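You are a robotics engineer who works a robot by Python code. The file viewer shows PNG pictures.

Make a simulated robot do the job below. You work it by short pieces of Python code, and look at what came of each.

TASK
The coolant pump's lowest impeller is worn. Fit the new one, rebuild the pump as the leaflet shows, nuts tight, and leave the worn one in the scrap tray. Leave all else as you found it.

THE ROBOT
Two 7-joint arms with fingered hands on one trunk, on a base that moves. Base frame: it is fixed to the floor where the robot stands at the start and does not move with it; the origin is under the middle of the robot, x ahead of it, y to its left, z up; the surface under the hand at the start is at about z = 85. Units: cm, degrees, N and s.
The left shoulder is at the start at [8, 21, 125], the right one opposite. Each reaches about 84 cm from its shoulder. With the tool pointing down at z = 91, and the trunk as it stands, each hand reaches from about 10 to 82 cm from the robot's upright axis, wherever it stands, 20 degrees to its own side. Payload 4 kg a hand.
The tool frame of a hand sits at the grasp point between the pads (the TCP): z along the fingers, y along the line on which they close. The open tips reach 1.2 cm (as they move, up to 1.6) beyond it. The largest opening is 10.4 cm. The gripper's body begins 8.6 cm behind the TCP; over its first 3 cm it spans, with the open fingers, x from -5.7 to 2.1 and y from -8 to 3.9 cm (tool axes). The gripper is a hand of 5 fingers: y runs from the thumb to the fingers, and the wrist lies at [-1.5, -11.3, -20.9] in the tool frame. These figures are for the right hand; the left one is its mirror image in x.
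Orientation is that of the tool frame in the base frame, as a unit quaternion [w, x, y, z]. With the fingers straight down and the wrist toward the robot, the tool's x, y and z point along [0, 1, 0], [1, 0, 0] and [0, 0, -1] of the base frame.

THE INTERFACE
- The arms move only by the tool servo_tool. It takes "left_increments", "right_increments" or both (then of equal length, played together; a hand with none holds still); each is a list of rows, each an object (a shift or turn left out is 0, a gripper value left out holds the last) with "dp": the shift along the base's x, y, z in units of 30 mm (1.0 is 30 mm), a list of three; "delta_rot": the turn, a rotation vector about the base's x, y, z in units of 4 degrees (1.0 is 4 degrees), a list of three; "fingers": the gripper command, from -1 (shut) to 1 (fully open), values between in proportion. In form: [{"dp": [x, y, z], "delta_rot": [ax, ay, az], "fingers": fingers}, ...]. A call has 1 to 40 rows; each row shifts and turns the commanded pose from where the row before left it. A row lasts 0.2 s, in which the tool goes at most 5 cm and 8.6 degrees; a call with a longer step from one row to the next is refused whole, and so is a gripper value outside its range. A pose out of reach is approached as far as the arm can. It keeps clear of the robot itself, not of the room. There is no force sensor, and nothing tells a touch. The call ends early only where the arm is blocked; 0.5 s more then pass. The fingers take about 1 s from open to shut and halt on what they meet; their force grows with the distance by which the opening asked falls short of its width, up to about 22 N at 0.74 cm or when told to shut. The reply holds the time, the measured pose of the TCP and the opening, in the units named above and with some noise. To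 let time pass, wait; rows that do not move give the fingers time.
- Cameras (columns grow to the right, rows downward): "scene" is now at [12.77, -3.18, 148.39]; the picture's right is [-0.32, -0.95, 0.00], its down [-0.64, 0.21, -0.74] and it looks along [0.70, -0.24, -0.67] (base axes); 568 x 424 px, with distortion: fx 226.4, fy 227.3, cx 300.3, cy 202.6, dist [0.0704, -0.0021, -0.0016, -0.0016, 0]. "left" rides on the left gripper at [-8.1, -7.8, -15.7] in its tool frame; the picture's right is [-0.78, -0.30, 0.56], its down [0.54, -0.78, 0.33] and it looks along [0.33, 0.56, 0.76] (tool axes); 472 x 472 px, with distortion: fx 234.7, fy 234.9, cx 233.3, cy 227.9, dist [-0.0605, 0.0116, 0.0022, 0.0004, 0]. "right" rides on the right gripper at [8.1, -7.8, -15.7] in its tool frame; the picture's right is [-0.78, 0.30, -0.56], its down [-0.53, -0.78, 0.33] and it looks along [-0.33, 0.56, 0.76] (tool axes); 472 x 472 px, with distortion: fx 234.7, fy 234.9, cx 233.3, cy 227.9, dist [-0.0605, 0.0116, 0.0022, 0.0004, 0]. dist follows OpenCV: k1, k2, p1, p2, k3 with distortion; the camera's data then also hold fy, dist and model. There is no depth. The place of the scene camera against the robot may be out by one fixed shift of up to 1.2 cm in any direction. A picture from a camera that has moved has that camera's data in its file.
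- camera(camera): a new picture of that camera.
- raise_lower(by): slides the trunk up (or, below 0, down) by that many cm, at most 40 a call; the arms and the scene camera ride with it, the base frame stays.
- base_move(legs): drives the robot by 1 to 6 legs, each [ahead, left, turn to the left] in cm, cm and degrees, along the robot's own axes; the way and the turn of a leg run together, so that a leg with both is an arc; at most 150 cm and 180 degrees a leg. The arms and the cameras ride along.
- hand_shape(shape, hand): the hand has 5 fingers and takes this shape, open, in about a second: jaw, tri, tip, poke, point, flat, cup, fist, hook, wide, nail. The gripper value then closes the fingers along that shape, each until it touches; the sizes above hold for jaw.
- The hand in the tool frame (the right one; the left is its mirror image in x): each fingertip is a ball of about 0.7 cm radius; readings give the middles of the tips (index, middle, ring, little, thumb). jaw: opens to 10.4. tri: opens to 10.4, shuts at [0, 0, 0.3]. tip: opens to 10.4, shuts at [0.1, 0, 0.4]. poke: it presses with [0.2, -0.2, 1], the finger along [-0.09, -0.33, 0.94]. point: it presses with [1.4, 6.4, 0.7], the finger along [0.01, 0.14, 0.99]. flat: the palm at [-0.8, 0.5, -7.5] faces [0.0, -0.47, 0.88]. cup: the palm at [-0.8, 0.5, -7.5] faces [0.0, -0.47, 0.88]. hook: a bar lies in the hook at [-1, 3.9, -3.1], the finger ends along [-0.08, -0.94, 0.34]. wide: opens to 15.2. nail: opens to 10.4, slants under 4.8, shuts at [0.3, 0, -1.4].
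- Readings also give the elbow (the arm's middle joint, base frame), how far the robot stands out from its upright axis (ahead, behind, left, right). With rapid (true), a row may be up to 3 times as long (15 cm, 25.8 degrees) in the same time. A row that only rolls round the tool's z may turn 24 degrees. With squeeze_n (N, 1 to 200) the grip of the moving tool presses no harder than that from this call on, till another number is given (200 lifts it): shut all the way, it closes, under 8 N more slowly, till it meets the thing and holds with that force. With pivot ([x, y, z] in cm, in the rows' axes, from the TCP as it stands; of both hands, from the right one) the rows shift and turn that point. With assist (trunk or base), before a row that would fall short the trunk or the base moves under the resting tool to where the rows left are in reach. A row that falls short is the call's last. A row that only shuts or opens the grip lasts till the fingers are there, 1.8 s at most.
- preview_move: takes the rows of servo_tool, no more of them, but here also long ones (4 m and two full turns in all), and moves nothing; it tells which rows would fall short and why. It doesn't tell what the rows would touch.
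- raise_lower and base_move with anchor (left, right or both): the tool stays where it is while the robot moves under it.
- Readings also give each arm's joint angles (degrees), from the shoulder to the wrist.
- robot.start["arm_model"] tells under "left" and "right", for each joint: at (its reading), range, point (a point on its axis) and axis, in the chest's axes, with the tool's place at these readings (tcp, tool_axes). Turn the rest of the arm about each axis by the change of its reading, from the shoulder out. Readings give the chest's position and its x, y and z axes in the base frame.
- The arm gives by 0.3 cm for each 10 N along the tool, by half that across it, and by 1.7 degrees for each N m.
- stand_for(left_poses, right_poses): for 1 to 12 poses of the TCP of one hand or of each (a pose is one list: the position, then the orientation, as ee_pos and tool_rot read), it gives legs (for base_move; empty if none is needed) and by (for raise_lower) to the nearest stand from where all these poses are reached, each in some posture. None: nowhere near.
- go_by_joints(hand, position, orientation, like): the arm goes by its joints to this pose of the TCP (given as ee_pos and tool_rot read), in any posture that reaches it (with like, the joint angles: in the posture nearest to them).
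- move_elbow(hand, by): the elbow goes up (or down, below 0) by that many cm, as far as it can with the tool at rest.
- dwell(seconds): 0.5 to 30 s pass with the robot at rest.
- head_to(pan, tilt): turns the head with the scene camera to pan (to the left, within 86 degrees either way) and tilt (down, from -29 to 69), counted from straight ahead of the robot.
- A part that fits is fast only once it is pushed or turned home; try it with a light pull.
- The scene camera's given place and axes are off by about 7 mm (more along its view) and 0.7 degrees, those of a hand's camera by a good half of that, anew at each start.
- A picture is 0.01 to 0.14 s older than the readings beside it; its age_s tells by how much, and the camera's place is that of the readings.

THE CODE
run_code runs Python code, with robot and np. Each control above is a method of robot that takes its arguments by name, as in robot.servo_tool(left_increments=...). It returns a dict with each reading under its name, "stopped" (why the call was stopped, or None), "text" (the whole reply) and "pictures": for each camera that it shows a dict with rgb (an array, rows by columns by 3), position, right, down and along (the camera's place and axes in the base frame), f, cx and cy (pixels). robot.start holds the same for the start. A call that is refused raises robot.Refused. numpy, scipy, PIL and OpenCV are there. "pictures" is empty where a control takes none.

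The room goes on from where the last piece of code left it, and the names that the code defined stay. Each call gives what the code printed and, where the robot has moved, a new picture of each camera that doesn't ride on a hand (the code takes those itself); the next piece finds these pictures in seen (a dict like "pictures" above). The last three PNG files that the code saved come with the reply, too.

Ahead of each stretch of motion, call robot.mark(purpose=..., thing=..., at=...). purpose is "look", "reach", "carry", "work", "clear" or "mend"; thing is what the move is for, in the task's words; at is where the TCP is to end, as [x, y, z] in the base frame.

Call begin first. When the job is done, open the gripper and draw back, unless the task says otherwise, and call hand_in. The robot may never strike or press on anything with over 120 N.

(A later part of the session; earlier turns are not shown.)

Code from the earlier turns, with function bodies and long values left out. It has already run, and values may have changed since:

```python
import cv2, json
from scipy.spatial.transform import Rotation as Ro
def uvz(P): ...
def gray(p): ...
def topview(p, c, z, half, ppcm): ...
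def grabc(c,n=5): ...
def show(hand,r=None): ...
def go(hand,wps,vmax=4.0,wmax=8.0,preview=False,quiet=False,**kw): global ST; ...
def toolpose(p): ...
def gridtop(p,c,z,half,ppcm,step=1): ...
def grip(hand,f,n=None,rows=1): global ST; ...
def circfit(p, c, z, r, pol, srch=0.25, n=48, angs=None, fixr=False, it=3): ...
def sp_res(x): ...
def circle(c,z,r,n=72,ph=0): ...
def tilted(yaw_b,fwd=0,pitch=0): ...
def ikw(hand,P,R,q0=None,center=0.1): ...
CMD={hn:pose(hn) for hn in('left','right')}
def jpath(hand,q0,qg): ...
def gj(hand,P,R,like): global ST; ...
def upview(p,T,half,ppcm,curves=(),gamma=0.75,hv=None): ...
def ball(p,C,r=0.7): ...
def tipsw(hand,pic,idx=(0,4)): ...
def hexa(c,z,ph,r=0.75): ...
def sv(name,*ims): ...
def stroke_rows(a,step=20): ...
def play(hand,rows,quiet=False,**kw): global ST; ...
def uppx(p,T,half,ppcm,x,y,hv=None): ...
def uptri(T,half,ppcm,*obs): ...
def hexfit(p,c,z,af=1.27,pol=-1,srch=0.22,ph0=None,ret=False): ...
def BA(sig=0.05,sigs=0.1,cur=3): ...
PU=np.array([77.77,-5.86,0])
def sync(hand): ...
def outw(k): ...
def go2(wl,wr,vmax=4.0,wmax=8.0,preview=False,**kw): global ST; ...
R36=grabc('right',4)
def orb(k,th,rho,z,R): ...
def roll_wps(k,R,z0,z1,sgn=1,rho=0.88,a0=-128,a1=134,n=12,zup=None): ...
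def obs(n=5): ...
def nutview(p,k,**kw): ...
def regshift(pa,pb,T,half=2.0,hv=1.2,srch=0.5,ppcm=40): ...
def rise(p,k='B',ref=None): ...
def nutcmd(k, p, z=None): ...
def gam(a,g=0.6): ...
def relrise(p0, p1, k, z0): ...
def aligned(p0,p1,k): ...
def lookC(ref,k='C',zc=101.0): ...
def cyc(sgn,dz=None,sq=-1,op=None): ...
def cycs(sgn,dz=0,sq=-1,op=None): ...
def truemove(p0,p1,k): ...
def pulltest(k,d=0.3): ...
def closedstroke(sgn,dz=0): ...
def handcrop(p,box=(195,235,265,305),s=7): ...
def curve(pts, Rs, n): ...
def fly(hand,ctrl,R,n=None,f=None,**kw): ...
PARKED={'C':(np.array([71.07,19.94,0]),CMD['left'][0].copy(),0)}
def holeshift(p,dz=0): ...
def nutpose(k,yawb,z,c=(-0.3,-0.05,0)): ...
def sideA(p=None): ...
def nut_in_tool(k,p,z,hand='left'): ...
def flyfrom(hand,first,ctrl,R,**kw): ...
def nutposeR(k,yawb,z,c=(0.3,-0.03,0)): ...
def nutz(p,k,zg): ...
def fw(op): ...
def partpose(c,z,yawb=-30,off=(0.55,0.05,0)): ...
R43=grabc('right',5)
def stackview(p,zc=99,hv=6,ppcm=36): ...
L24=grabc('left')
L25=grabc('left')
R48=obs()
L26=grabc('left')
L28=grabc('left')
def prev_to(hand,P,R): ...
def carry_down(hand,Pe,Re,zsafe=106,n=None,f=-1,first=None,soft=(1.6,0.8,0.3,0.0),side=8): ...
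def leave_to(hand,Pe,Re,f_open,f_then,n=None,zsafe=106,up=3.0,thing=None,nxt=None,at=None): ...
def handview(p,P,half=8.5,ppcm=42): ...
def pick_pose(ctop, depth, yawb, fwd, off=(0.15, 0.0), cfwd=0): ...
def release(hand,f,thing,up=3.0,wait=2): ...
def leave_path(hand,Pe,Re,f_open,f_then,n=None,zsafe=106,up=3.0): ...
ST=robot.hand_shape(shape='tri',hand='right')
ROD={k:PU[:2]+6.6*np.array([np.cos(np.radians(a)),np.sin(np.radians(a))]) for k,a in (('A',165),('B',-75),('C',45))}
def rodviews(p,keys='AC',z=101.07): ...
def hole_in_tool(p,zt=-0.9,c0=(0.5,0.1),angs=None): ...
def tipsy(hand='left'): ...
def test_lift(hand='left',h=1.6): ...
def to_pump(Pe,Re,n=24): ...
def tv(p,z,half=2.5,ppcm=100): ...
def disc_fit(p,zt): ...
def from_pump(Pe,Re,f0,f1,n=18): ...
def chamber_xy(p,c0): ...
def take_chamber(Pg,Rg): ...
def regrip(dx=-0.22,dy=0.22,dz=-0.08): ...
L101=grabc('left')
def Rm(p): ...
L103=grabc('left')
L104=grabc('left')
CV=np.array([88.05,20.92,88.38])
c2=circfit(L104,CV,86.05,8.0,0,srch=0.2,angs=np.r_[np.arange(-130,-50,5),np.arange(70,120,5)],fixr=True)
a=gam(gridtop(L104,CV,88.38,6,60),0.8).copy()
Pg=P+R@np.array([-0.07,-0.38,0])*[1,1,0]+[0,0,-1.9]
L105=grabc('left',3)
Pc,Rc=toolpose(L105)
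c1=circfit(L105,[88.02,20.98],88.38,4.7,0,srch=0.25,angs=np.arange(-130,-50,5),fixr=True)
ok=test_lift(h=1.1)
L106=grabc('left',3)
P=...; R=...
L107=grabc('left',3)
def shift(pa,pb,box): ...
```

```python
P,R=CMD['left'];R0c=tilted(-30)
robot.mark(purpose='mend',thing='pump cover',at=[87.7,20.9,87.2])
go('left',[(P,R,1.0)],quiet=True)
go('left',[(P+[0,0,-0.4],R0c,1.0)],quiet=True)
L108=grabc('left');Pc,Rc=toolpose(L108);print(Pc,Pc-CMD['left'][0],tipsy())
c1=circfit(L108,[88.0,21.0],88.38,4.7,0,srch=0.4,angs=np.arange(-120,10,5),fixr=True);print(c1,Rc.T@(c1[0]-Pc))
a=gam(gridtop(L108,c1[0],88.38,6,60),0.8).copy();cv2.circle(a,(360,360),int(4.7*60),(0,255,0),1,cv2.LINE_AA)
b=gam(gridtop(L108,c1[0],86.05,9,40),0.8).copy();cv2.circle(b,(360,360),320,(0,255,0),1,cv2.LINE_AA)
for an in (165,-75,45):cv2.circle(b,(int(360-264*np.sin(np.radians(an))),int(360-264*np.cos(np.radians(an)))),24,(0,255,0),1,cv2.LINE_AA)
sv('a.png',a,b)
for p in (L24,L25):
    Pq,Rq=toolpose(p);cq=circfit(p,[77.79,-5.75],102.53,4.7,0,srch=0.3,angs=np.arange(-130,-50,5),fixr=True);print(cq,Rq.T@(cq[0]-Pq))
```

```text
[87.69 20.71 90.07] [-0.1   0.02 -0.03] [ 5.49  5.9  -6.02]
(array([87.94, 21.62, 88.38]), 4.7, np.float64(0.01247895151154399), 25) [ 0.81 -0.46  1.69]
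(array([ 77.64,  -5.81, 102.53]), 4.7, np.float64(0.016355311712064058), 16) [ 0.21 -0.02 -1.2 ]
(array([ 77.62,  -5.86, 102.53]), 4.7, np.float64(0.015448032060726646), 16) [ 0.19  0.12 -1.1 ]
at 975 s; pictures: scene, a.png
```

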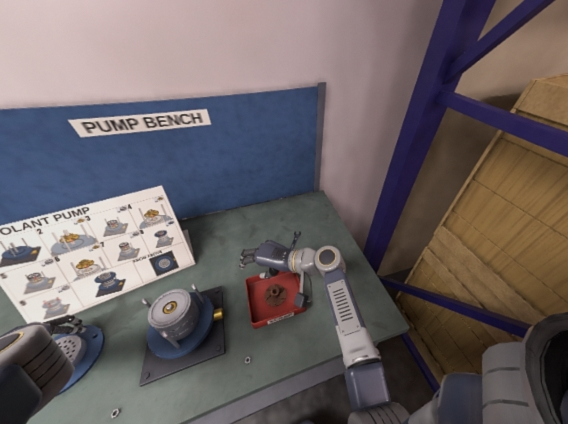

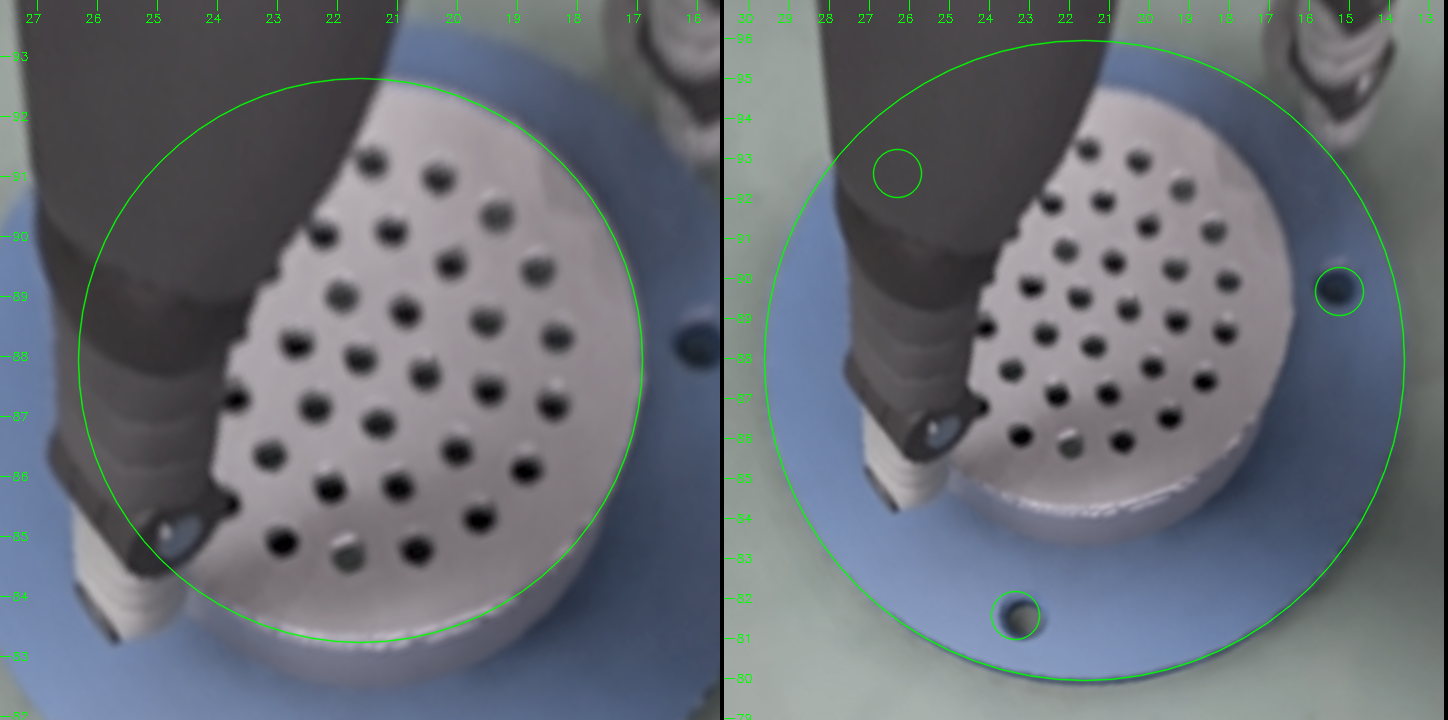

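```python
P,R=CMD['left']
Pg=P+R@np.array([0.56,-0.51,0])+[0,0,-2.92]
go('left',[(Pg+[0,0,2.4],R,1.0),(Pg+[0,0,1.6],R,1.0),(Pg+[0,0,0.7],R,1.0),(Pg,R,1.0)],quiet=True);print(ST['left_fingertips'])
def strainer_in_tool(p,c0,z=88.38):
    Pq,Rq=toolpose(p);cq=circfit(p,c0,z,4.7,0,srch=0.3,angs=np.arange(-130,-50,5),fixr=True);return np.round(Rq.T@(cq[0]-Pq),2),cq[2]
L109=grabc('left');print(strainer_in_tool(L109,c1[0]),ST['left_ee_pos'],Pg)
for box in((215,225,270,280),(290,308,316,334)):print(shift(L24,L109,box))
sv('a.png',*[cv2.resize(gam(p['rgb'][180:390,160:380],0.7),None,fx=3.5,fy=3.5,interpolation=cv2.INTER_CUBIC) for p in (L24,L109)])
```

```text
[[-0.86, 5.94, 0.27], [0.87, 5.98, 0.41], [2.44, -0.68, -5.63], [3.51, -0.79, -6.21], [0.02, -6.02, 0.25]]
(array([ 0.38,  0.05, -1.17]), np.float64(0.010909558424743615)) [87.77, 21.42, 87.18] [87.83 21.45 87.18]
(array([-1.84,  0.28], dtype=float32), 0.59)
Traceback (most recent call last):
  File "code201", line 8, in <module>
    for box in((215,225,270,280),(290,308,316,334)):print(shift(L24,L109,box))
                                                          ~~~~~^^^^^^^^^^^^^^
  File "code199", line 11, in shift
    W=np.eye(2,3,dtype=np.float32);cc,W=cv2.findTransformECC(a,b,W,cv2.MOTION_TRANSLATION,(3,100,1e-5),None,3);return np.round(W[:,2],2),round(cc,2)
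                                        ~~~~~~~~~~~~~~~~~~~~^^^^^^^^^^^^^^^^^^^^^^^^^^^^^^^^^^^^^^^^^^^^^^^^^^
cv2.error: OpenCV(4.12.0) /io/opencv/modules/video/src/ecc.cpp:589: error: (-7:Iterations do not converge) The algorithm stopped before its convergence. The correlation is going to be minimized. Images may be uncorrelated or non-overlapped in function 'findTransformECC'
at 977 s; pictures: scene
```

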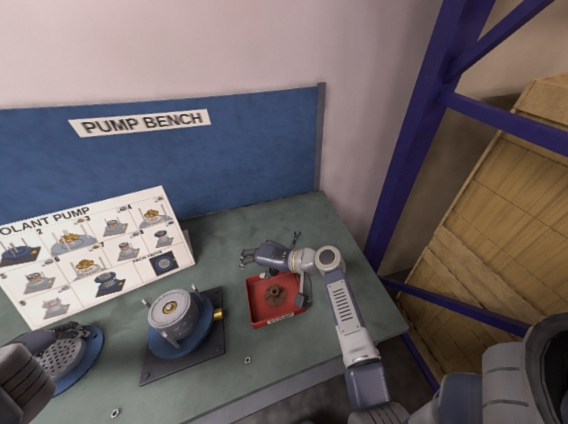

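```python
P,R=CMD['left']
go('left',[(P+R@np.array([0.1,0,0]),R,1.0)],quiet=True)
grip('left',-1,200)
play('left',[{'dp':[0,0,0],'fingers':-1.0}]*4,quiet=True)
print(ST['left_fingertips'],ST['left_opening'])
L110=grabc('left',3);print(strainer_in_tool(L110,c1[0]))
robot.mark(purpose='carry',thing='pump cover',at=[77.4,-6.2,101.4])
if tipsy()[2]>-5.2: print(test_lift(h=1.1))
L111=grabc('left',3)
sv('a.png',*[cv2.resize(gam(p['rgb'][180:390,160:380],0.7),None,fx=2.8,fy=2.8,interpolation=cv2.INTER_CUBIC) for p in (L28,L110,L111)])
try:
    for box in((215,225,270,280),(290,308,316,334)):print(shift(L110,L111,box))
except Exception as e:print(e)
```

```text
Traceback (most recent call last):
  File "code202", line 4, in <module>
    grip('left',-1,200)
    ~~~~^^^^^^^^^^^^^^^
  File "code23", line 5, in grip
    ST=robot.servo_tool(**{hand+'_increments':[{'fingers':float(f)}]*rows},**kw);show(hand);print(ST[hand+'_fingertips'][0],ST[hand+'_fingertips'][4])
                                                                                 ~~~~^^^^^^
  File "code16", line 29, in show
    r=r or ST;P,R=pose(hand,r);Pc,Rc=CMD[hand]
                  ~~~~^^^^^^^^
  File "code16", line 11, in pose
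    r=r or ST; return np.array(r[hand+'_ee_pos'],float),Rq(r[hand+'_tool_rot'])
                                                        ~~^^^^^^^^^^^^^^^^^^^^^
TypeError: 'numpy.ndarray' object is not callable
at 978 s; pictures: scene
```

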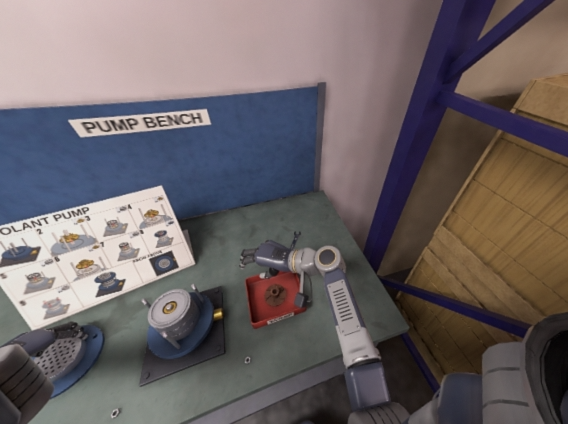

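```python
def Rq(q): return Ro.from_quat([q[1],q[2],q[3],q[0]]).as_matrix()
play('left',[{'dp':[0,0,0],'fingers':-1.0}]*3)
print(ST['left_fingertips'],ST['left_opening'])
L110=grabc('left',3);print(strainer_in_tool(L110,c1[0]))
robot.mark(purpose='carry',thing='pump cover',at=[77.4,-6.2,101.4])
if tipsy()[2]>-5.2: print(test_lift(h=1.1))
L111=grabc('left',3)
sv('a.png',*[cv2.resize(gam(p['rgb'][180:390,160:380],0.7),None,fx=2.8,fy=2.8,interpolation=cv2.INTER_CUBIC) for p in (L28,L110,L111)])
try:
    for box in((215,225,270,280),(290,308,316,334)):print(shift(L110,L111,box))
except Exception as e:print(e)
```

```text
left t 979.1 P [87.84 21.57 87.25] err [-0.06  0.05  0.07] yaw -45.1 rerr [ 0.09 -0.21 -0.08] open 8.87 q [27.1, 57.2, 86.3, 31.5, -29.0, -71.5, -108.8]  
[[-0.88, 5.14, 0.41], [0.9, 5.23, 0.42], [2.51, -0.61, -6.43], [3.6, -0.68, -6.89], [0.04, -5.07, 0.29]] 8.87
(array([ 0.2 ,  0.  , -1.24]), np.float64(0.01568076026748777))
tips [ 5.14  5.23 -5.07] [ 5.14  5.23 -5.07]
True
(array([-0.29,  0.3 ], dtype=float32), 0.96)
(array([-0.11, -0.18], dtype=float32), 0.96)
at 980 s; pictures: scene, a.png
```

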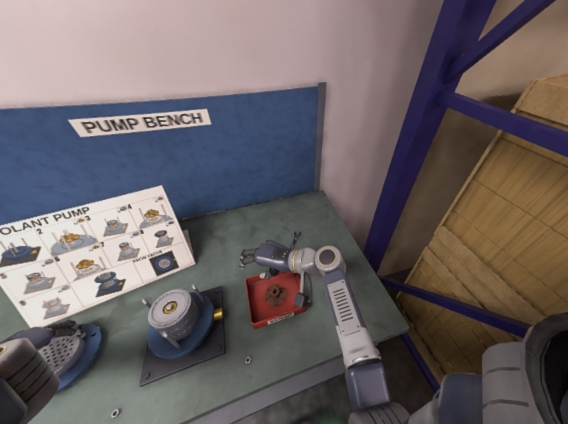

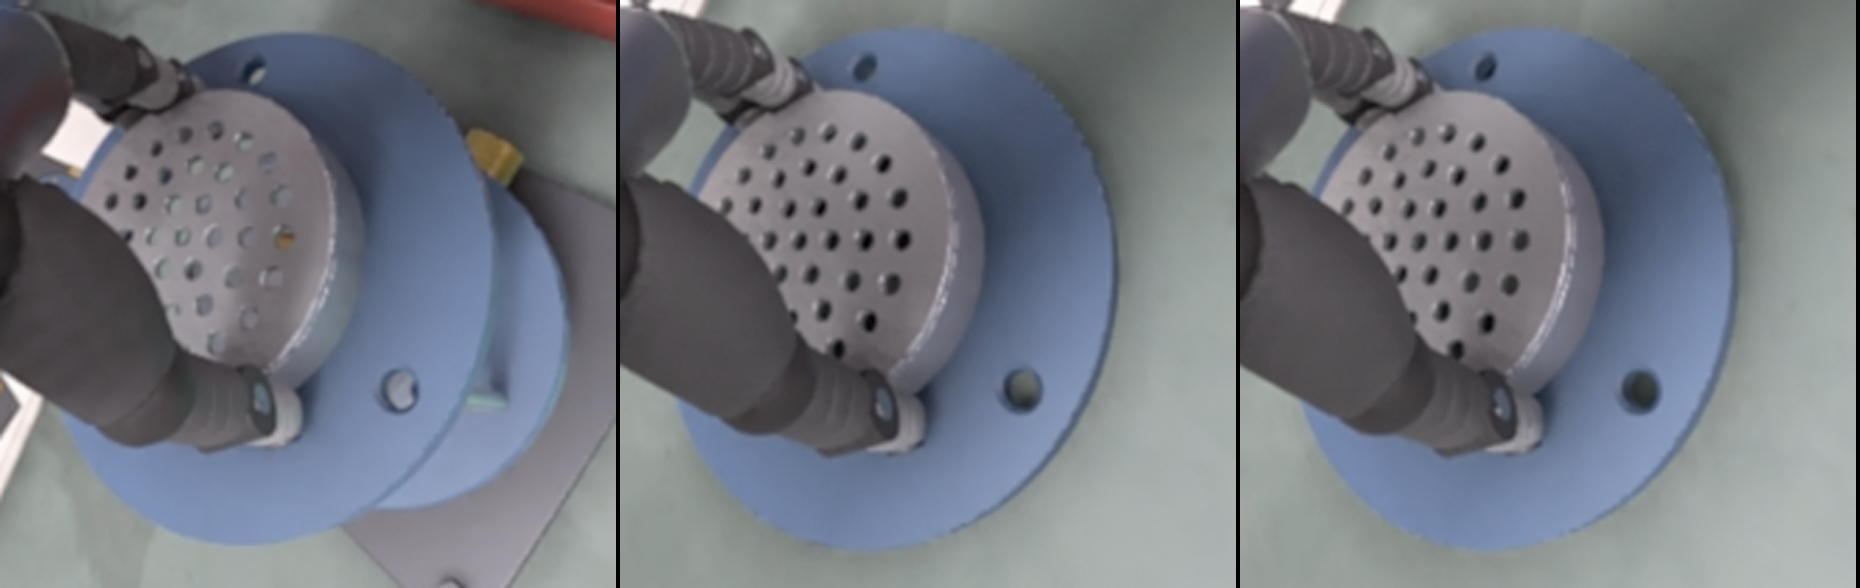

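```python
P,R=CMD['left'];go('left',[(P+[0,0,0.5],R,-1),(P+[0,0,1.5],R,-1),(P+[0,0,2.3],R,-1)],quiet=True);print(tipsy())
L112=grabc('left',3);s1=shift(L111,L112,(215,225,270,280));print(s1)
assert np.abs(s1[0]).max()<0.5 and s1[1]>0.8 and ST['left_opening']>8.4
P,R=CMD['left'];Re=tilted(-30.8)
Pe=np.array([77.77,-5.86,104.3])-Re@np.array([0.22,0.05,0])*[1,1,0]+[0.22,0,0]
w=fly('left',[P+[0,0,10],P*[1,1,0]+[0,-2,108],Pe+[0,6,3.5],Pe+[0,0,2],Pe],Re,n=26,f=-1)
print(np.round([uvz(a[0]) for a in w],1))
go('left',w);print(tipsy())
L113=grabc('left');R118=grabc('right');Pc,Rc=toolpose(L113);print(Pc,Pc-Pe)
sv('a.png',upview(R118,PU+[0,0,102],10,48,hv=6,gamma=0.55),cv2.resize(gam(L113['rgb'][180:390,160:380],0.7),None,fx=3,fy=3,interpolation=cv2.INTER_CUBIC))
```

```text
[ 5.14  5.23 -5.07]
(array([-0.09, -0.02], dtype=float32), 0.99)
[[  2.4  29.   91.5]
 [  2.4  28.9  92.6]
 [  2.4  28.8  93.9]
 [  2.4  28.6  95.3]
 [  2.3  28.3  96.8]
 [  2.3  27.7  98.3]
 [  2.2  26.8  99.7]
 [  2.   25.7 101.1]
 [  1.9  24.2 102.4]
 [  1.6  22.4 103.6]
 [  1.3  20.3 104.5]
 [  1.   18.  105.3]
 [  0.7  15.6 105.9]
 [  0.4  13.1 106.2]
 [  0.1  10.6 106.5]
 [ -0.1   8.3 106.5]
 [ -0.3   6.3 106.5]
 [ -0.4   4.5 106.3]
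 [ -0.4   3.  106.1]
 [ -0.4   1.9 105.8]
 [ -0.4   1.  105.5]
 [ -0.4   0.4 105.2]
 [ -0.3   0.1 105. ]
 [ -0.3  -0.1 104.7]
 [ -0.3  -0.2 104.5]
 [ -0.3  -0.2 104.3]]
left t 987.6 P [ 77.85  -5.99 104.27] err [ 0.05 -0.01 -0.03] yaw -45.7 rerr [0.21 0.09 0.11] open 8.9 q [-45.2, 68.0, 98.6, 103.6, -29.7, -88.9, -93.4]  
[ 5.11  5.23 -5.07]
[ 77.59  -5.92 104.39] [-0.2   0.06  0.09]
at 988 s; pictures: scene, a.png
```

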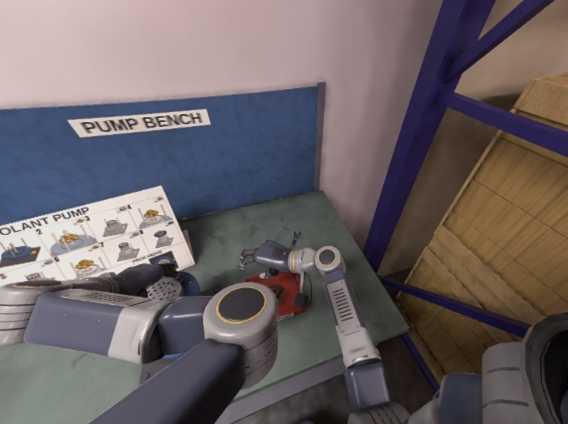

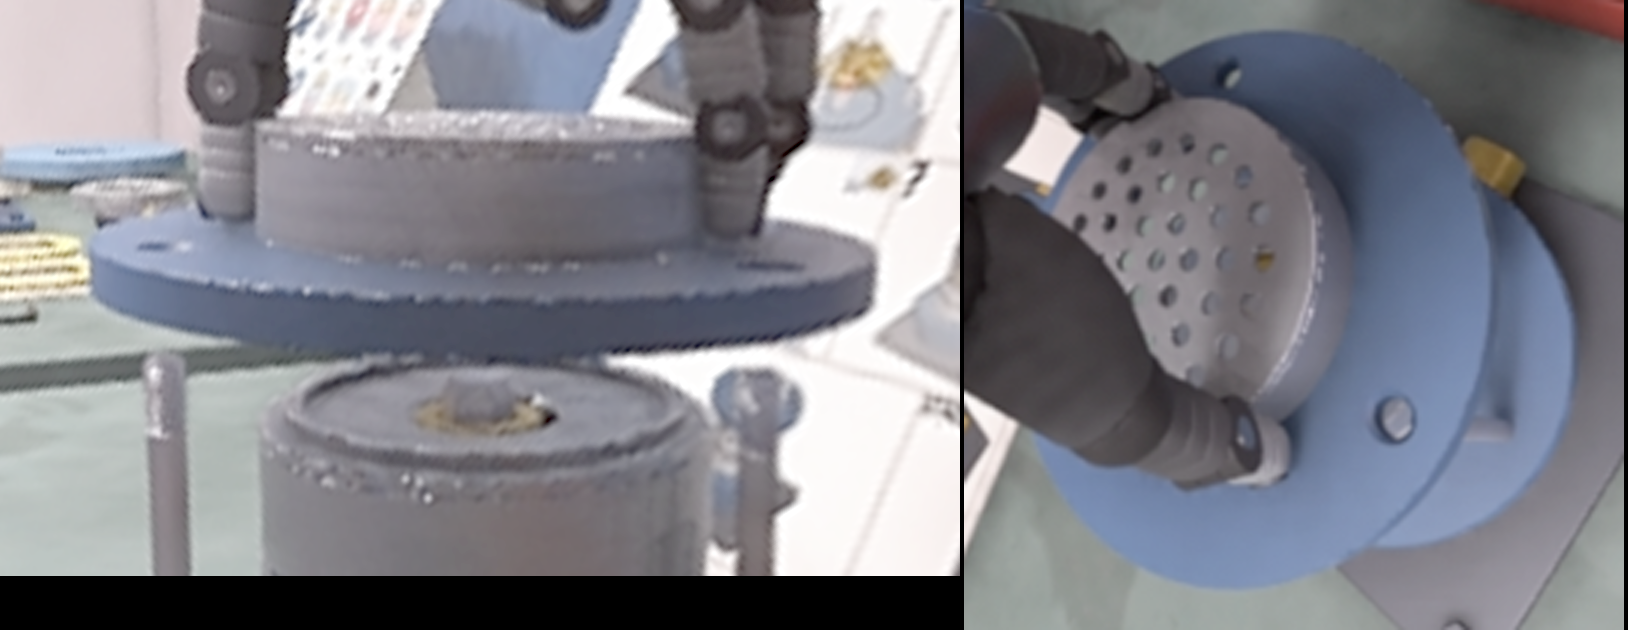

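```python
zf=Pc[2]-1.1
def holeviews(p,z,keys='AB'):
    ims=[]
    for k in keys:
        a=gam(topview(p,ROD[k],z,1.5,120),0.8).copy();cv2.circle(a,(180,180),int(0.6*120),(0,255,0),1,cv2.LINE_AA);ims.append(a)
    return np.hstack(ims)
z28=toolpose(L28)[0][2]-1.2
sv('a.png',np.vstack([holeviews(L113,zf),holeviews(L113,101.07)]),np.vstack([holeviews(L26,101.35),holeviews(L26,101.07)]))
for p in (L113,L103,L101,L26,L28):
    print(circfit(p,PU,90.8,8.0,0,srch=0.3,angs=np.arange(200,250,3),fixr=True))
cs=[np.array([[*ROD[k],z] for z in (96,104)]) for k in 'AB']+[circle(ROD[k],zf,0.6) for k in 'AB']
sv('b.png',upview(R118,[*ROD['A'],102],2.5,130,cs,hv=2.5,gamma=0.55),upview(R118,[*ROD['B'],102],2.5,130,cs,hv=2.5,gamma=0.55))
```

```text
(array([77.64, -6.08, 90.8 ]), 8.0, np.float64(0.02758925814969082), 17)
(array([77.6 , -5.92, 90.8 ]), 8.0, np.float64(0.012873940323353317), 17)
(array([77.59, -5.93, 90.8 ]), 8.0, np.float64(0.019219576093756352), 17)
(array([77.64, -6.1 , 90.8 ]), 8.0, np.float64(0.045436333748158475), 16)
(array([77.66, -5.88, 90.8 ]), 8.0, np.float64(0.040041210410660444), 16)
at 988 s; pictures: a.png, b.png
```

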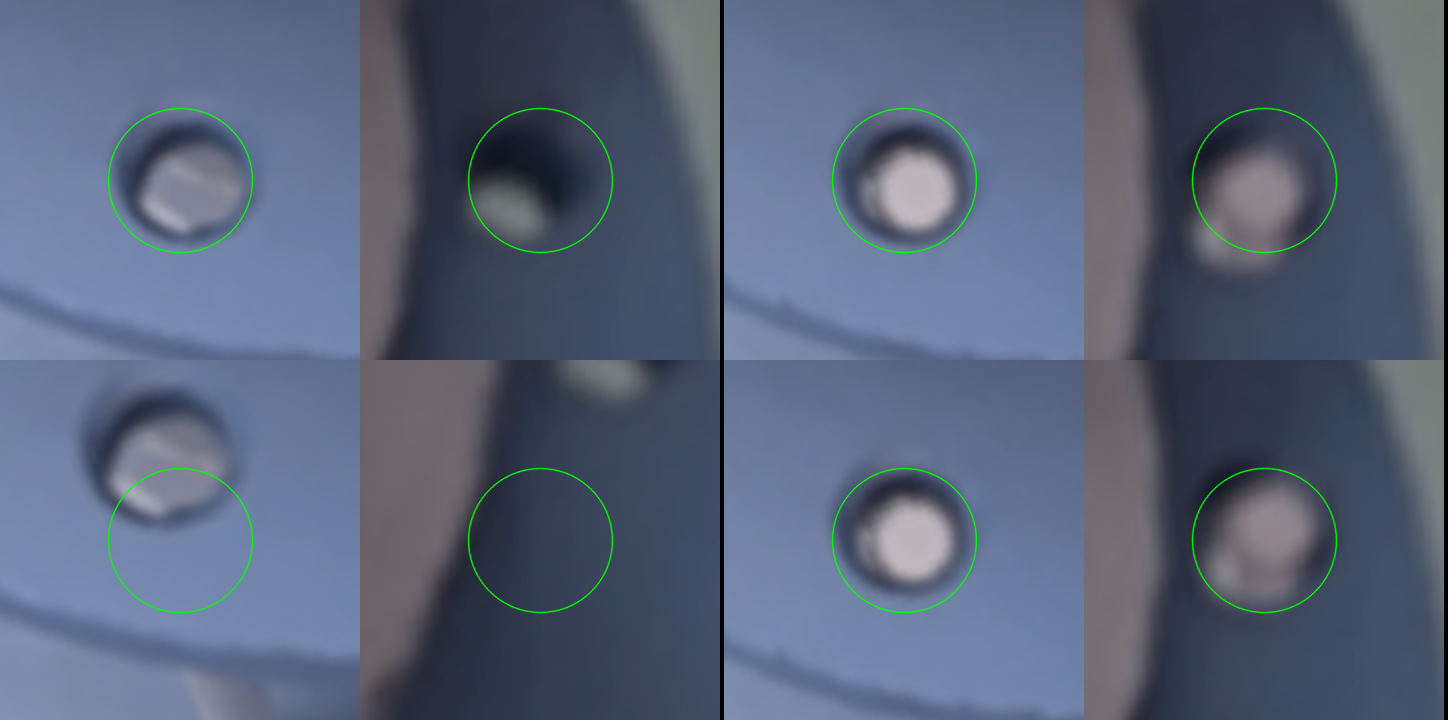

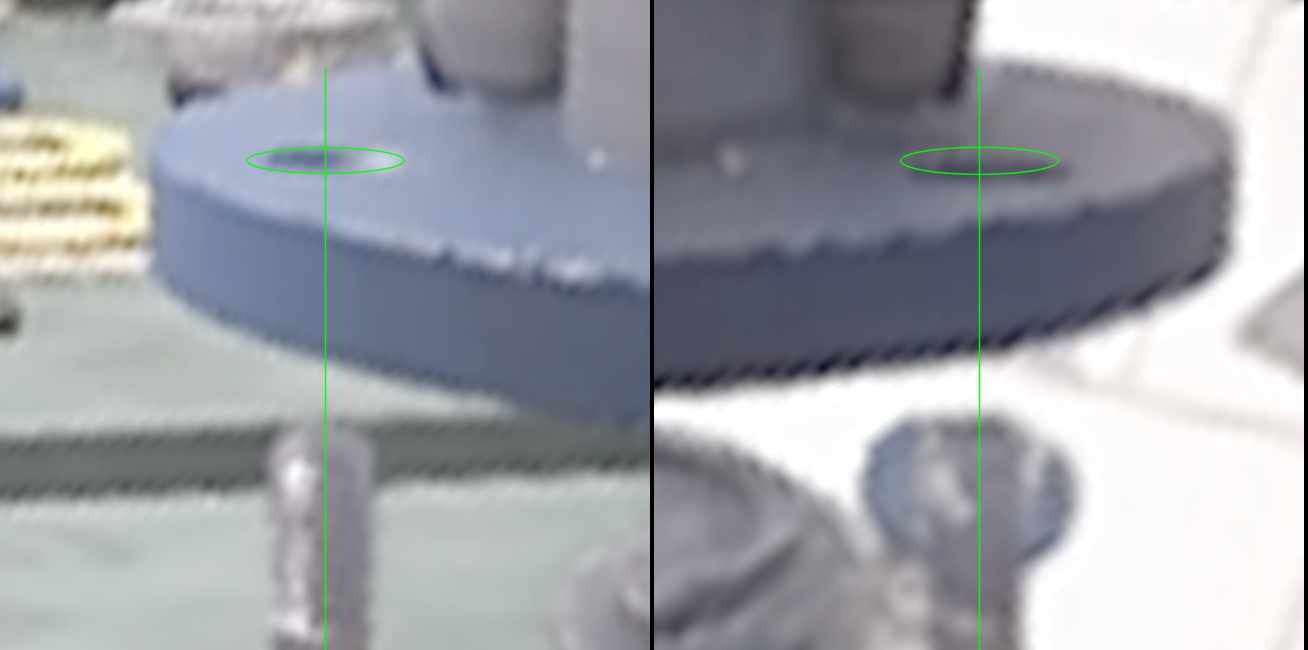

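```python
P,R=CMD['left']
go('left',[(P+[0,0,-0.7],R,-1),(P+[0,0,-2.0],R,-1,0.26)]);print(tipsy())
L114=grabc('left');R119=grabc('right',3);Pc,Rc=toolpose(L114);print(Pc,shift(L113,L114,(215,225,270,280)))
sv('a.png',upview(R119,PU+[0,0,101],10,48,hv=5,gamma=0.55),holeviews(L114,101.15))
```

```text
left t 989.3 P [ 77.73  -6.04 102.18] err [-0.07 -0.06 -0.12] yaw -45.7 rerr [ 0.26 -0.02  0.11] open 8.89 q [-45.5, 65.7, 100.8, 102.0, -27.0, -86.8, -94.0]  
[ 5.11  5.23 -5.07]
[ 77.52  -5.96 102.32] (array([0.16, 0.47], dtype=float32), 0.85)
at 989 s; pictures: scene, a.png
```

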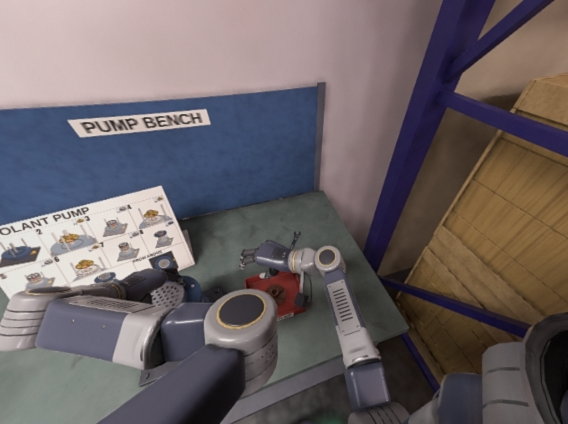

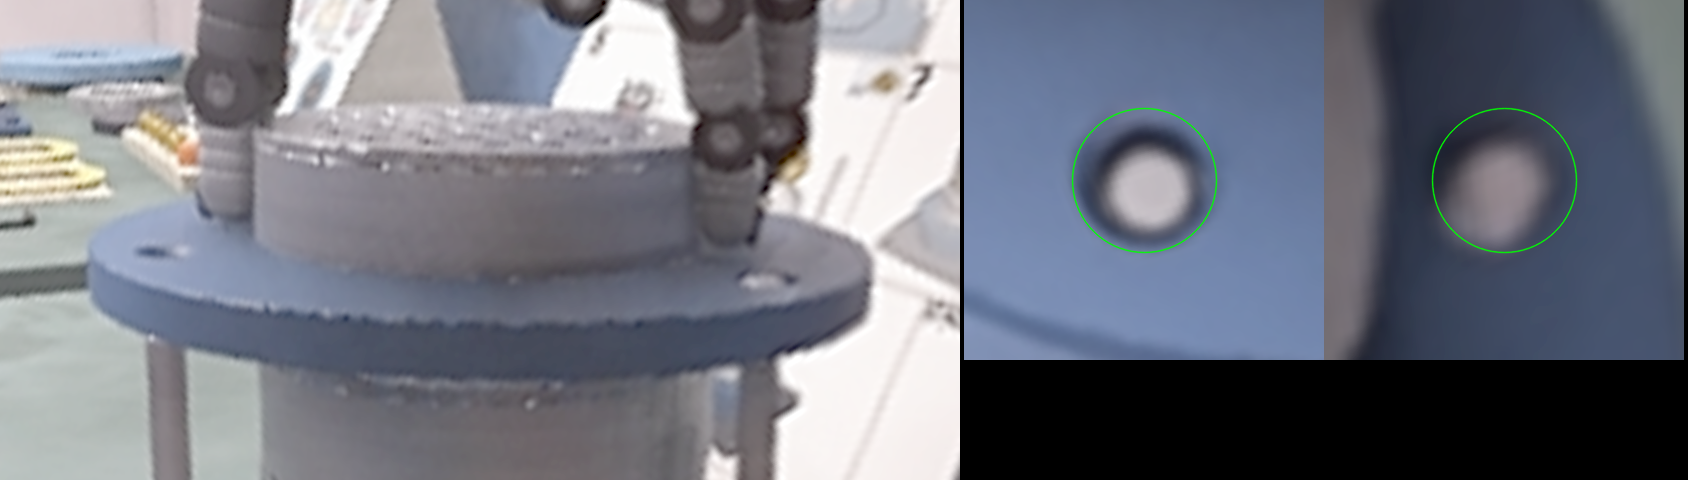

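```python
robot.mark(purpose='carry',thing='pump cover',at=[77.8,-5.98,101.2])
pb=grabc('left',3)
play('left',[{'dp':[0,0,-0.25/3]}]*3+[{'dp':[0,0,-0.175/3]}]*2,quiet=True)
show('left');print(CMD['left'][0],ST['left_fingertips'])
pa=grabc('left',4);po=obs()
print(toolpose(pb)[0],toolpose(pa)[0])
T=[77.77,-5.86,99.5]
sv('a.png',upview(R48,T,10,40,hv=5) if 'R48' in globals() and isinstance(R48,dict) and R48.get('cam')=='right' else upview(R36,T,10,40,hv=5),upview(po,T,10,40,hv=5))
sv('b.png',pb['rgb'],pa['rgb'])
print(type(R48),R48.get('cam'),R36.get('cam'),R43.get('cam'),R36['position'],R43['position'],R48['position'],po['position'])
```

```text
left t 990.5 P [ 77.67  -5.95 101.4 ] err [-0.13  0.03  0.2 ] yaw -45.6 rerr [-0.02 -0.26  0.21] open 8.89 q [-45.4, 65.3, 102.3, 101.2, -25.8, -85.8, -95.1]  
[ 77.8   -5.98 101.2 ] [[-0.83, 5.11, 0.37], [0.9, 5.23, 0.42], [2.54, -0.36, -6.51], [3.65, -0.55, -6.97], [0.04, -5.07, 0.29]]
[ 77.52  -5.96 102.32] [ 77.59  -5.98 101.42]
<class 'dict'> right right right [ 58.28 -31.84 108.25] [ 58.41 -32.   108.28] [ 58.41 -32.   108.28] [ 58.41 -32.   108.28]
at 990 s; pictures: scene, a.png, b.png
```

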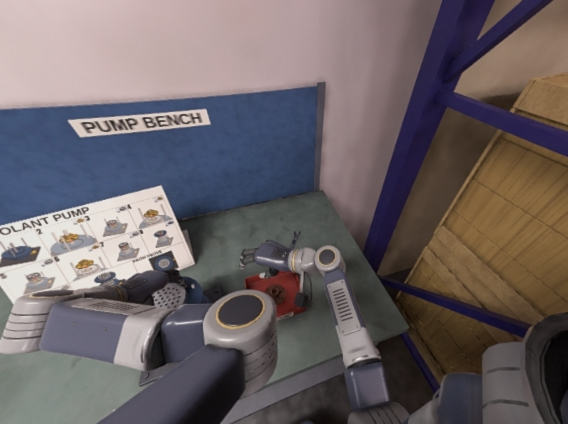

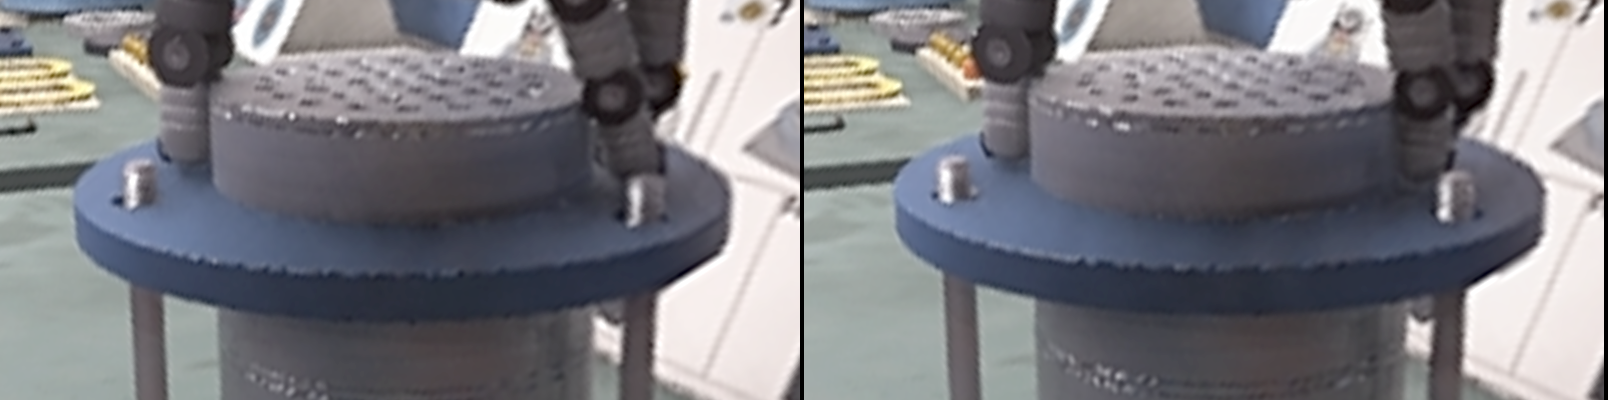

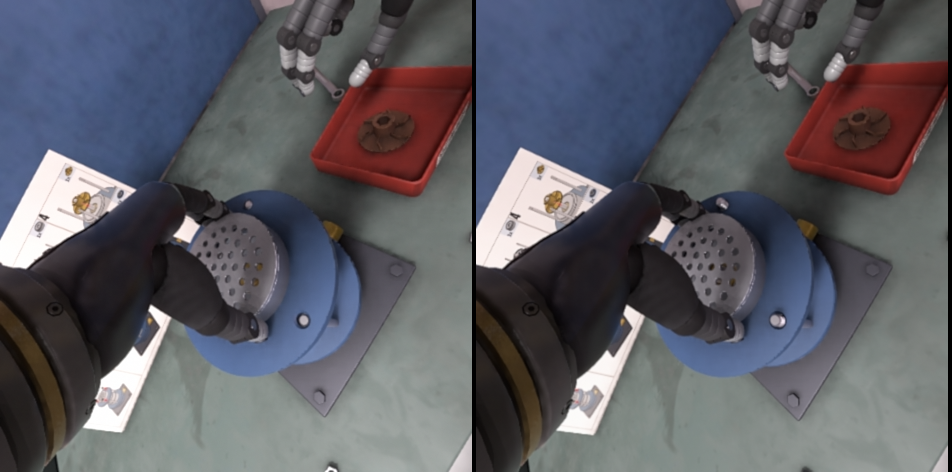

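```python
def cmpview(pl,T,half=3,ppcm=100,hv=None):
    return np.hstack([upview(p,T,half,ppcm,hv=hv) for p in pl])
a=cmpview([R43,R48,po],[*ROD['A'][:2],99.8],2.5,100)
b=cmpview([R43,R48,po],[*ROD['B'][:2],99.8],2.5,100)
sv('a.png',np.vstack([a,b]))
T=[77.77,-5.86,94]
sv('b.png',upview(R43,T,11,36),upview(po,T,11,36))
```

```text
at 990 s; pictures: a.png, b.png
```

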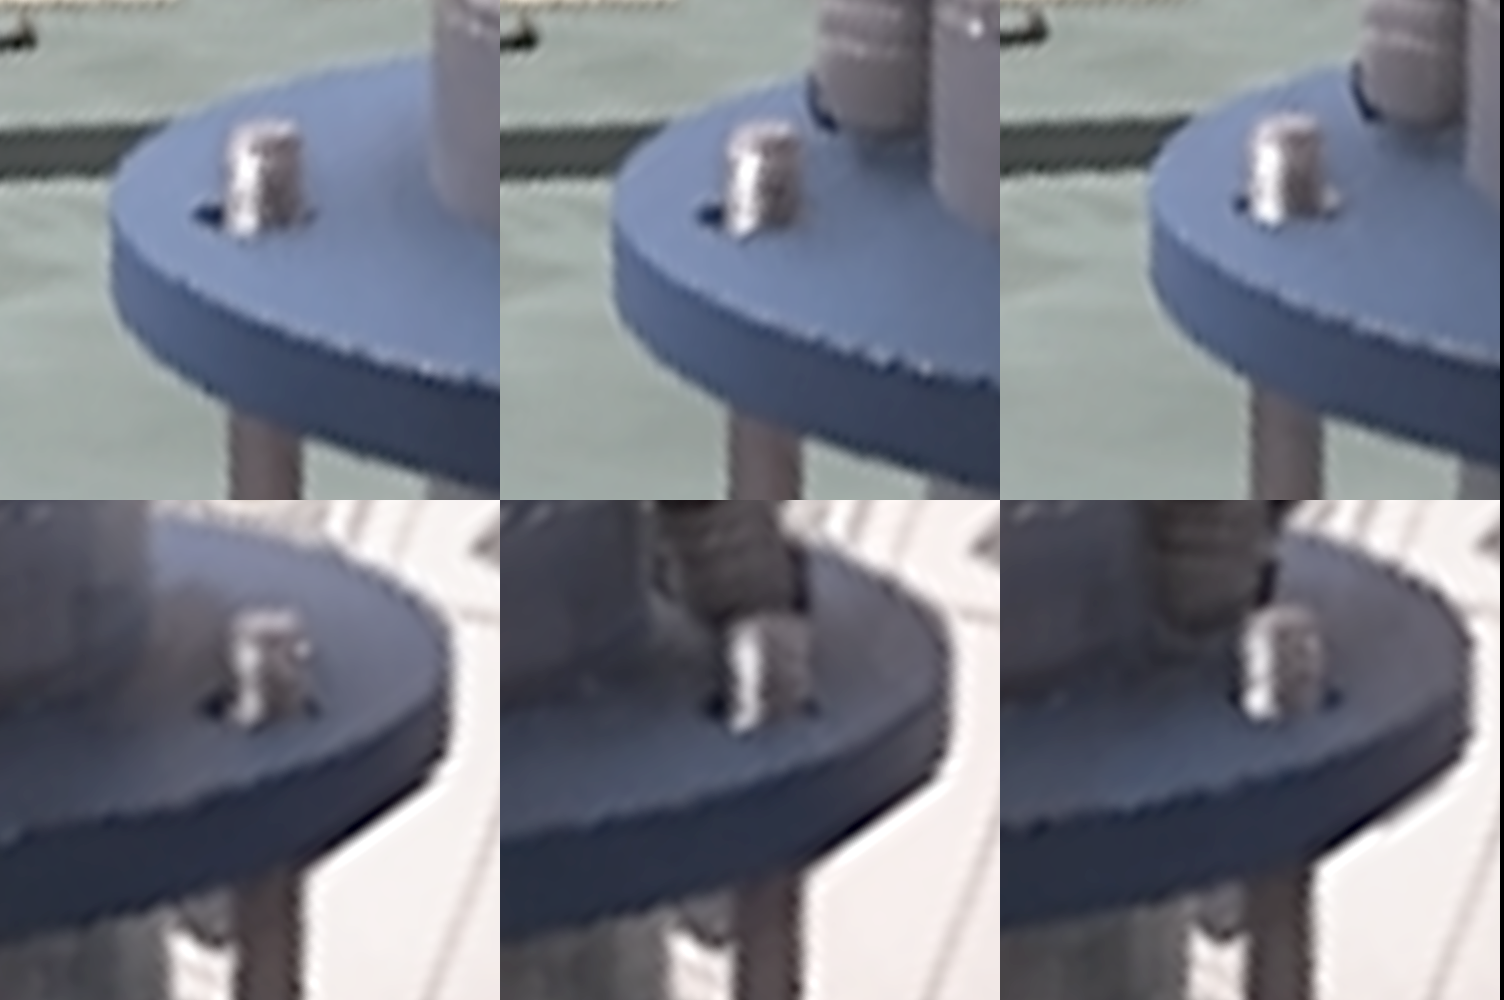

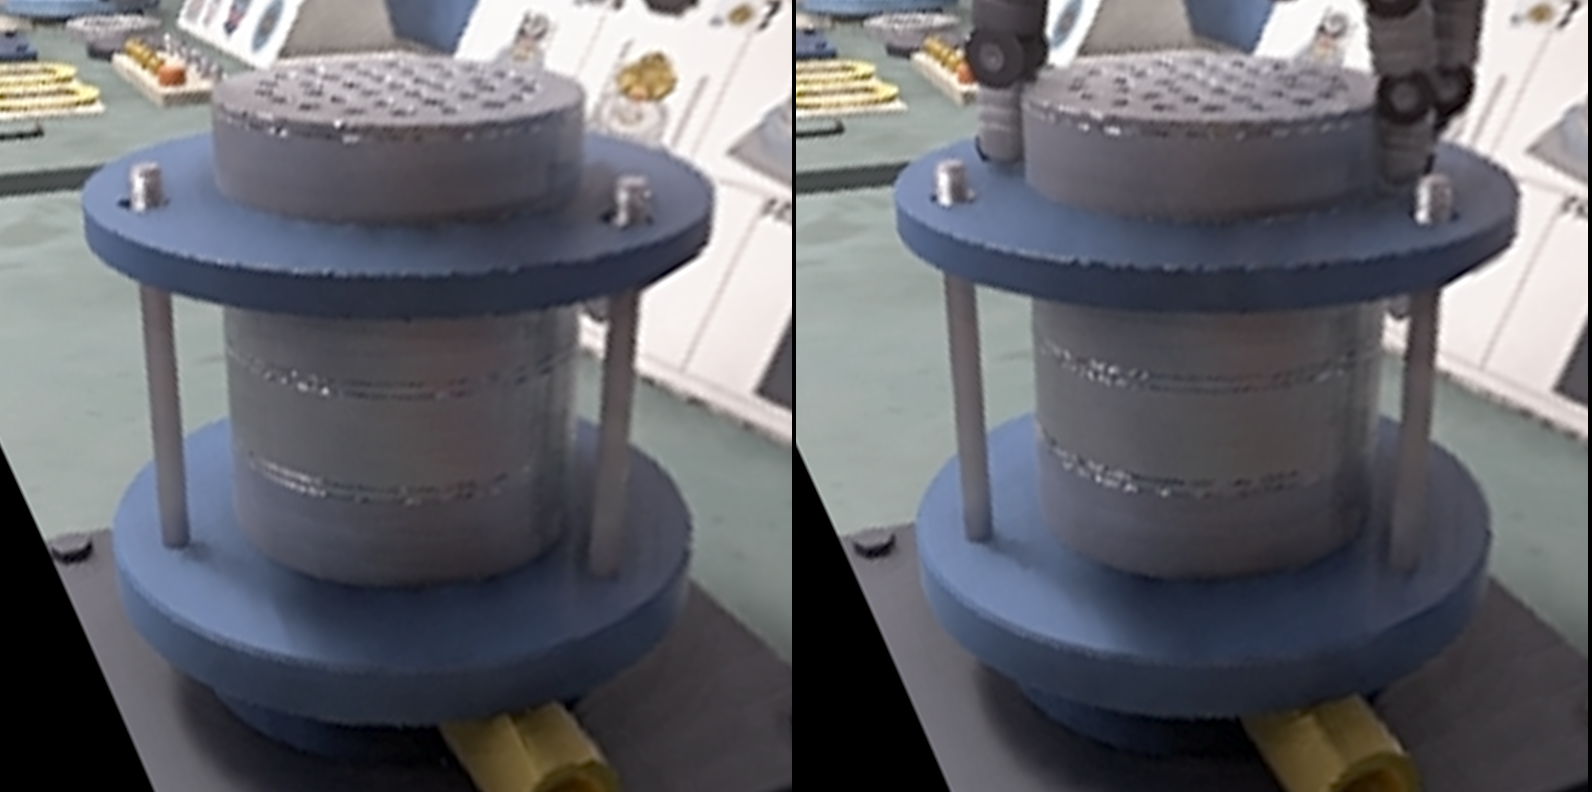

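```python
ims=[globals()[k]['rgb'] for k in ['L0','L1','L2','L2a']]
sv('a.png',*ims)
ims=[globals()[k]['rgb'] for k in ['S0','S1','S2']]
sv('b.png',*ims)
```

```text
at 990 s; pictures: a.png, b.png
```

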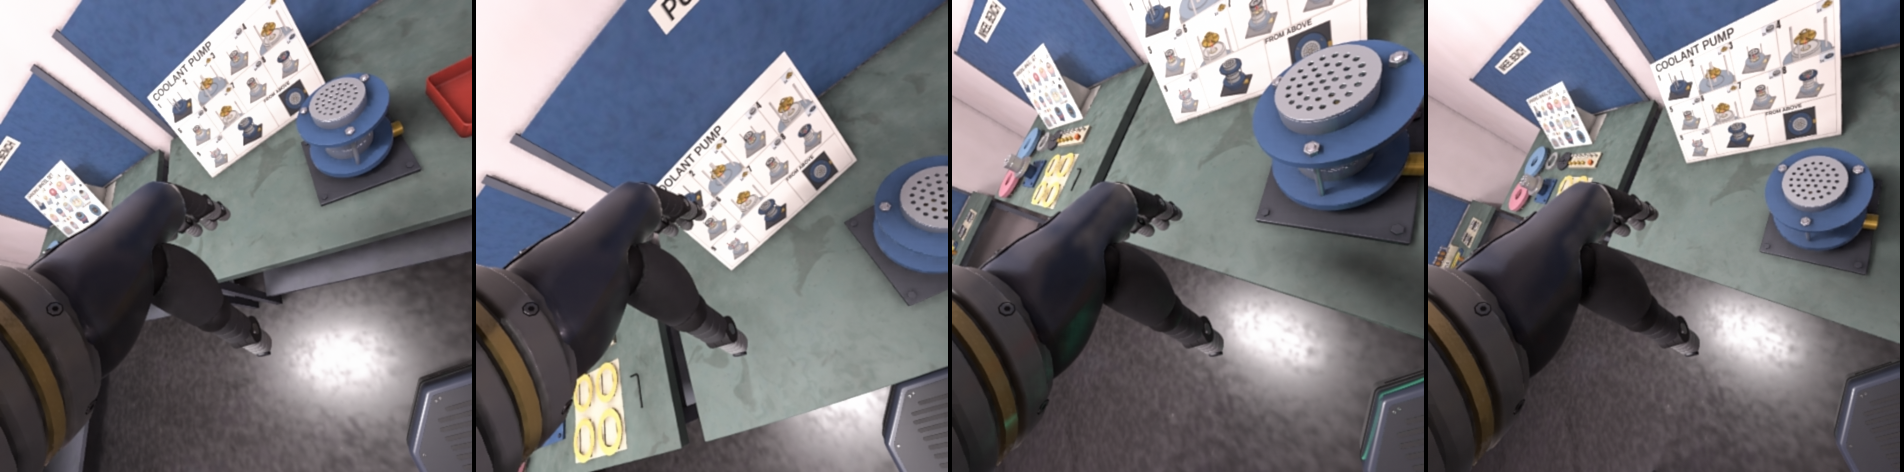

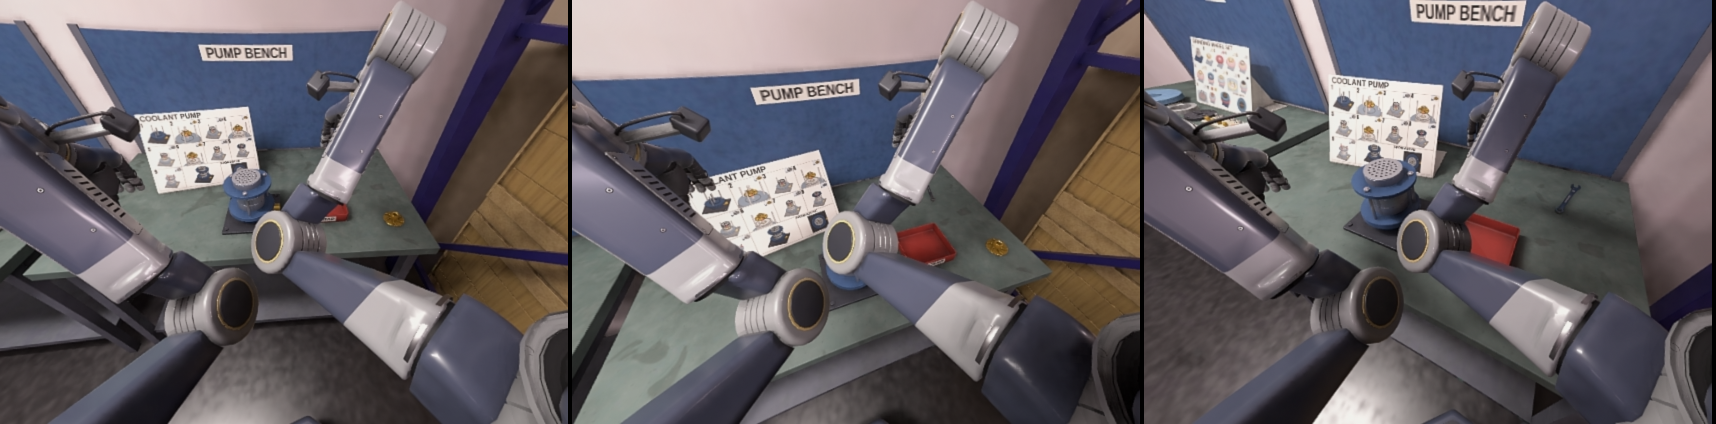

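```python
print(ikw('left',np.array([71.04,19.86,88.5]),tilted(0)))
release('left',1.0,'pump cover')
Pe=np.array([71.04,19.86,88.0]);Re=tilted(0)
robot.mark(purpose='reach',thing='first nut',at=[71.04,19.86,84.4])
P,R=CMD['left']
w=flyfrom('left',[(P+[0,0,1.0],R,1.0),(P+[0,0,3.0],R,1.0)],[P*[1,1,0]+[0,0,108],np.array([73,14,109.]),Pe+[0,0,9],Pe],Re,n=13,f=1.0)
print(np.array([x[0] for x in w]).round(1).tolist())
go('left',w,preview=True)
```

```text
(array([-18.,  27., 100.,  89.,  11., -81., -86.]), np.float64(0.01), array([-28.49,  -5.33, 110.31]), array([-24.84,  24.5 , 109.43]))
released [[-0.94, 5.88, 0.39], [0.98, 6.07, 0.48], [-0.07, -5.97, 0.29]]
[[77.8, -6.0, 102.2], [77.8, -6.0, 104.2], [77.8, -5.8, 104.8], [77.5, -4.9, 105.5], [77.1, -3.0, 106.1], [76.4, -0.1, 106.4], [75.4, 3.6, 106.1], [74.4, 7.6, 105.0], [73.4, 11.5, 103.1], [72.5, 14.7, 100.5], [71.8, 17.1, 97.5], [71.4, 18.7, 94.5], [71.2, 19.5, 91.7], [71.1, 19.8, 89.5], [71.0, 19.9, 88.0]]
18 every row is in reach
left fingertips at the last pose, as now bent (base frame): [[76.4, 17.5, 87.7], [77.1, 19.1, 87.6], [70.9, 22.5, 93.6], [71.2, 23.6, 94.3], [65.2, 21.4, 87.8]]
at 992 s; pictures: scene
```

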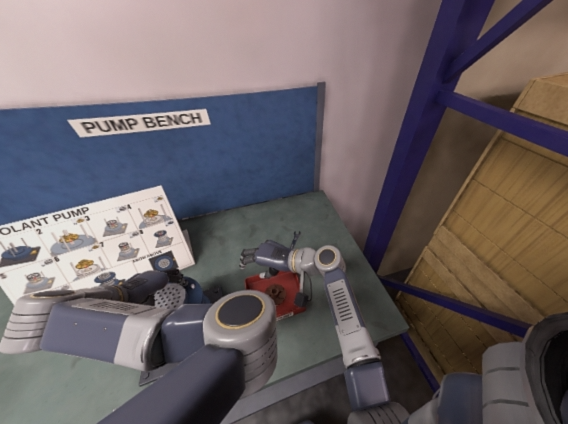

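```python
go('left',w)
ST=robot.hand_shape(shape='nail',hand='left')
print(ST['left_fingertips'],ST['left_opening'])
L115=grabc('left',5);R120=obs()
P,R=toolpose(L115);print(P,CMD['left'][0])
r=hexfit(L115,PARKED['C'][0],85.7);print(r)
a=gam(topview(L115,PARKED['C'][0],85.7,2.5,90),0.8)
sv('a.png',L115['rgb'],a)
sv('b.png',upview(R43,[77.77,-5.86,94],11,36),upview(R120,[77.77,-5.86,94],11,36))
```

```text
left t 996.3 P [71.12 19.75 87.9 ] err [ 0.08 -0.11 -0.1 ] yaw -15.3 rerr [ 0.32 -0.04 -0.27] open 9.91 q [-6.2, 49.5, 116.1, 89.2, -9.8, -80.9, -111.6]  
[[-0.02, 5.81, 0.19], [0.82, -0.37, -4.23], [2.48, -0.73, -5.6], [3.62, -0.76, -6.27], [0.05, -5.89, 0.21]] 10.38
[70.88 19.78 88.04] [71.04 19.86 88.  ]
(array([71.14, 19.86, 85.7 ]), np.float64(12.8), np.float64(1.331), 0.01)
at 997 s; pictures: scene, a.png, b.png
```

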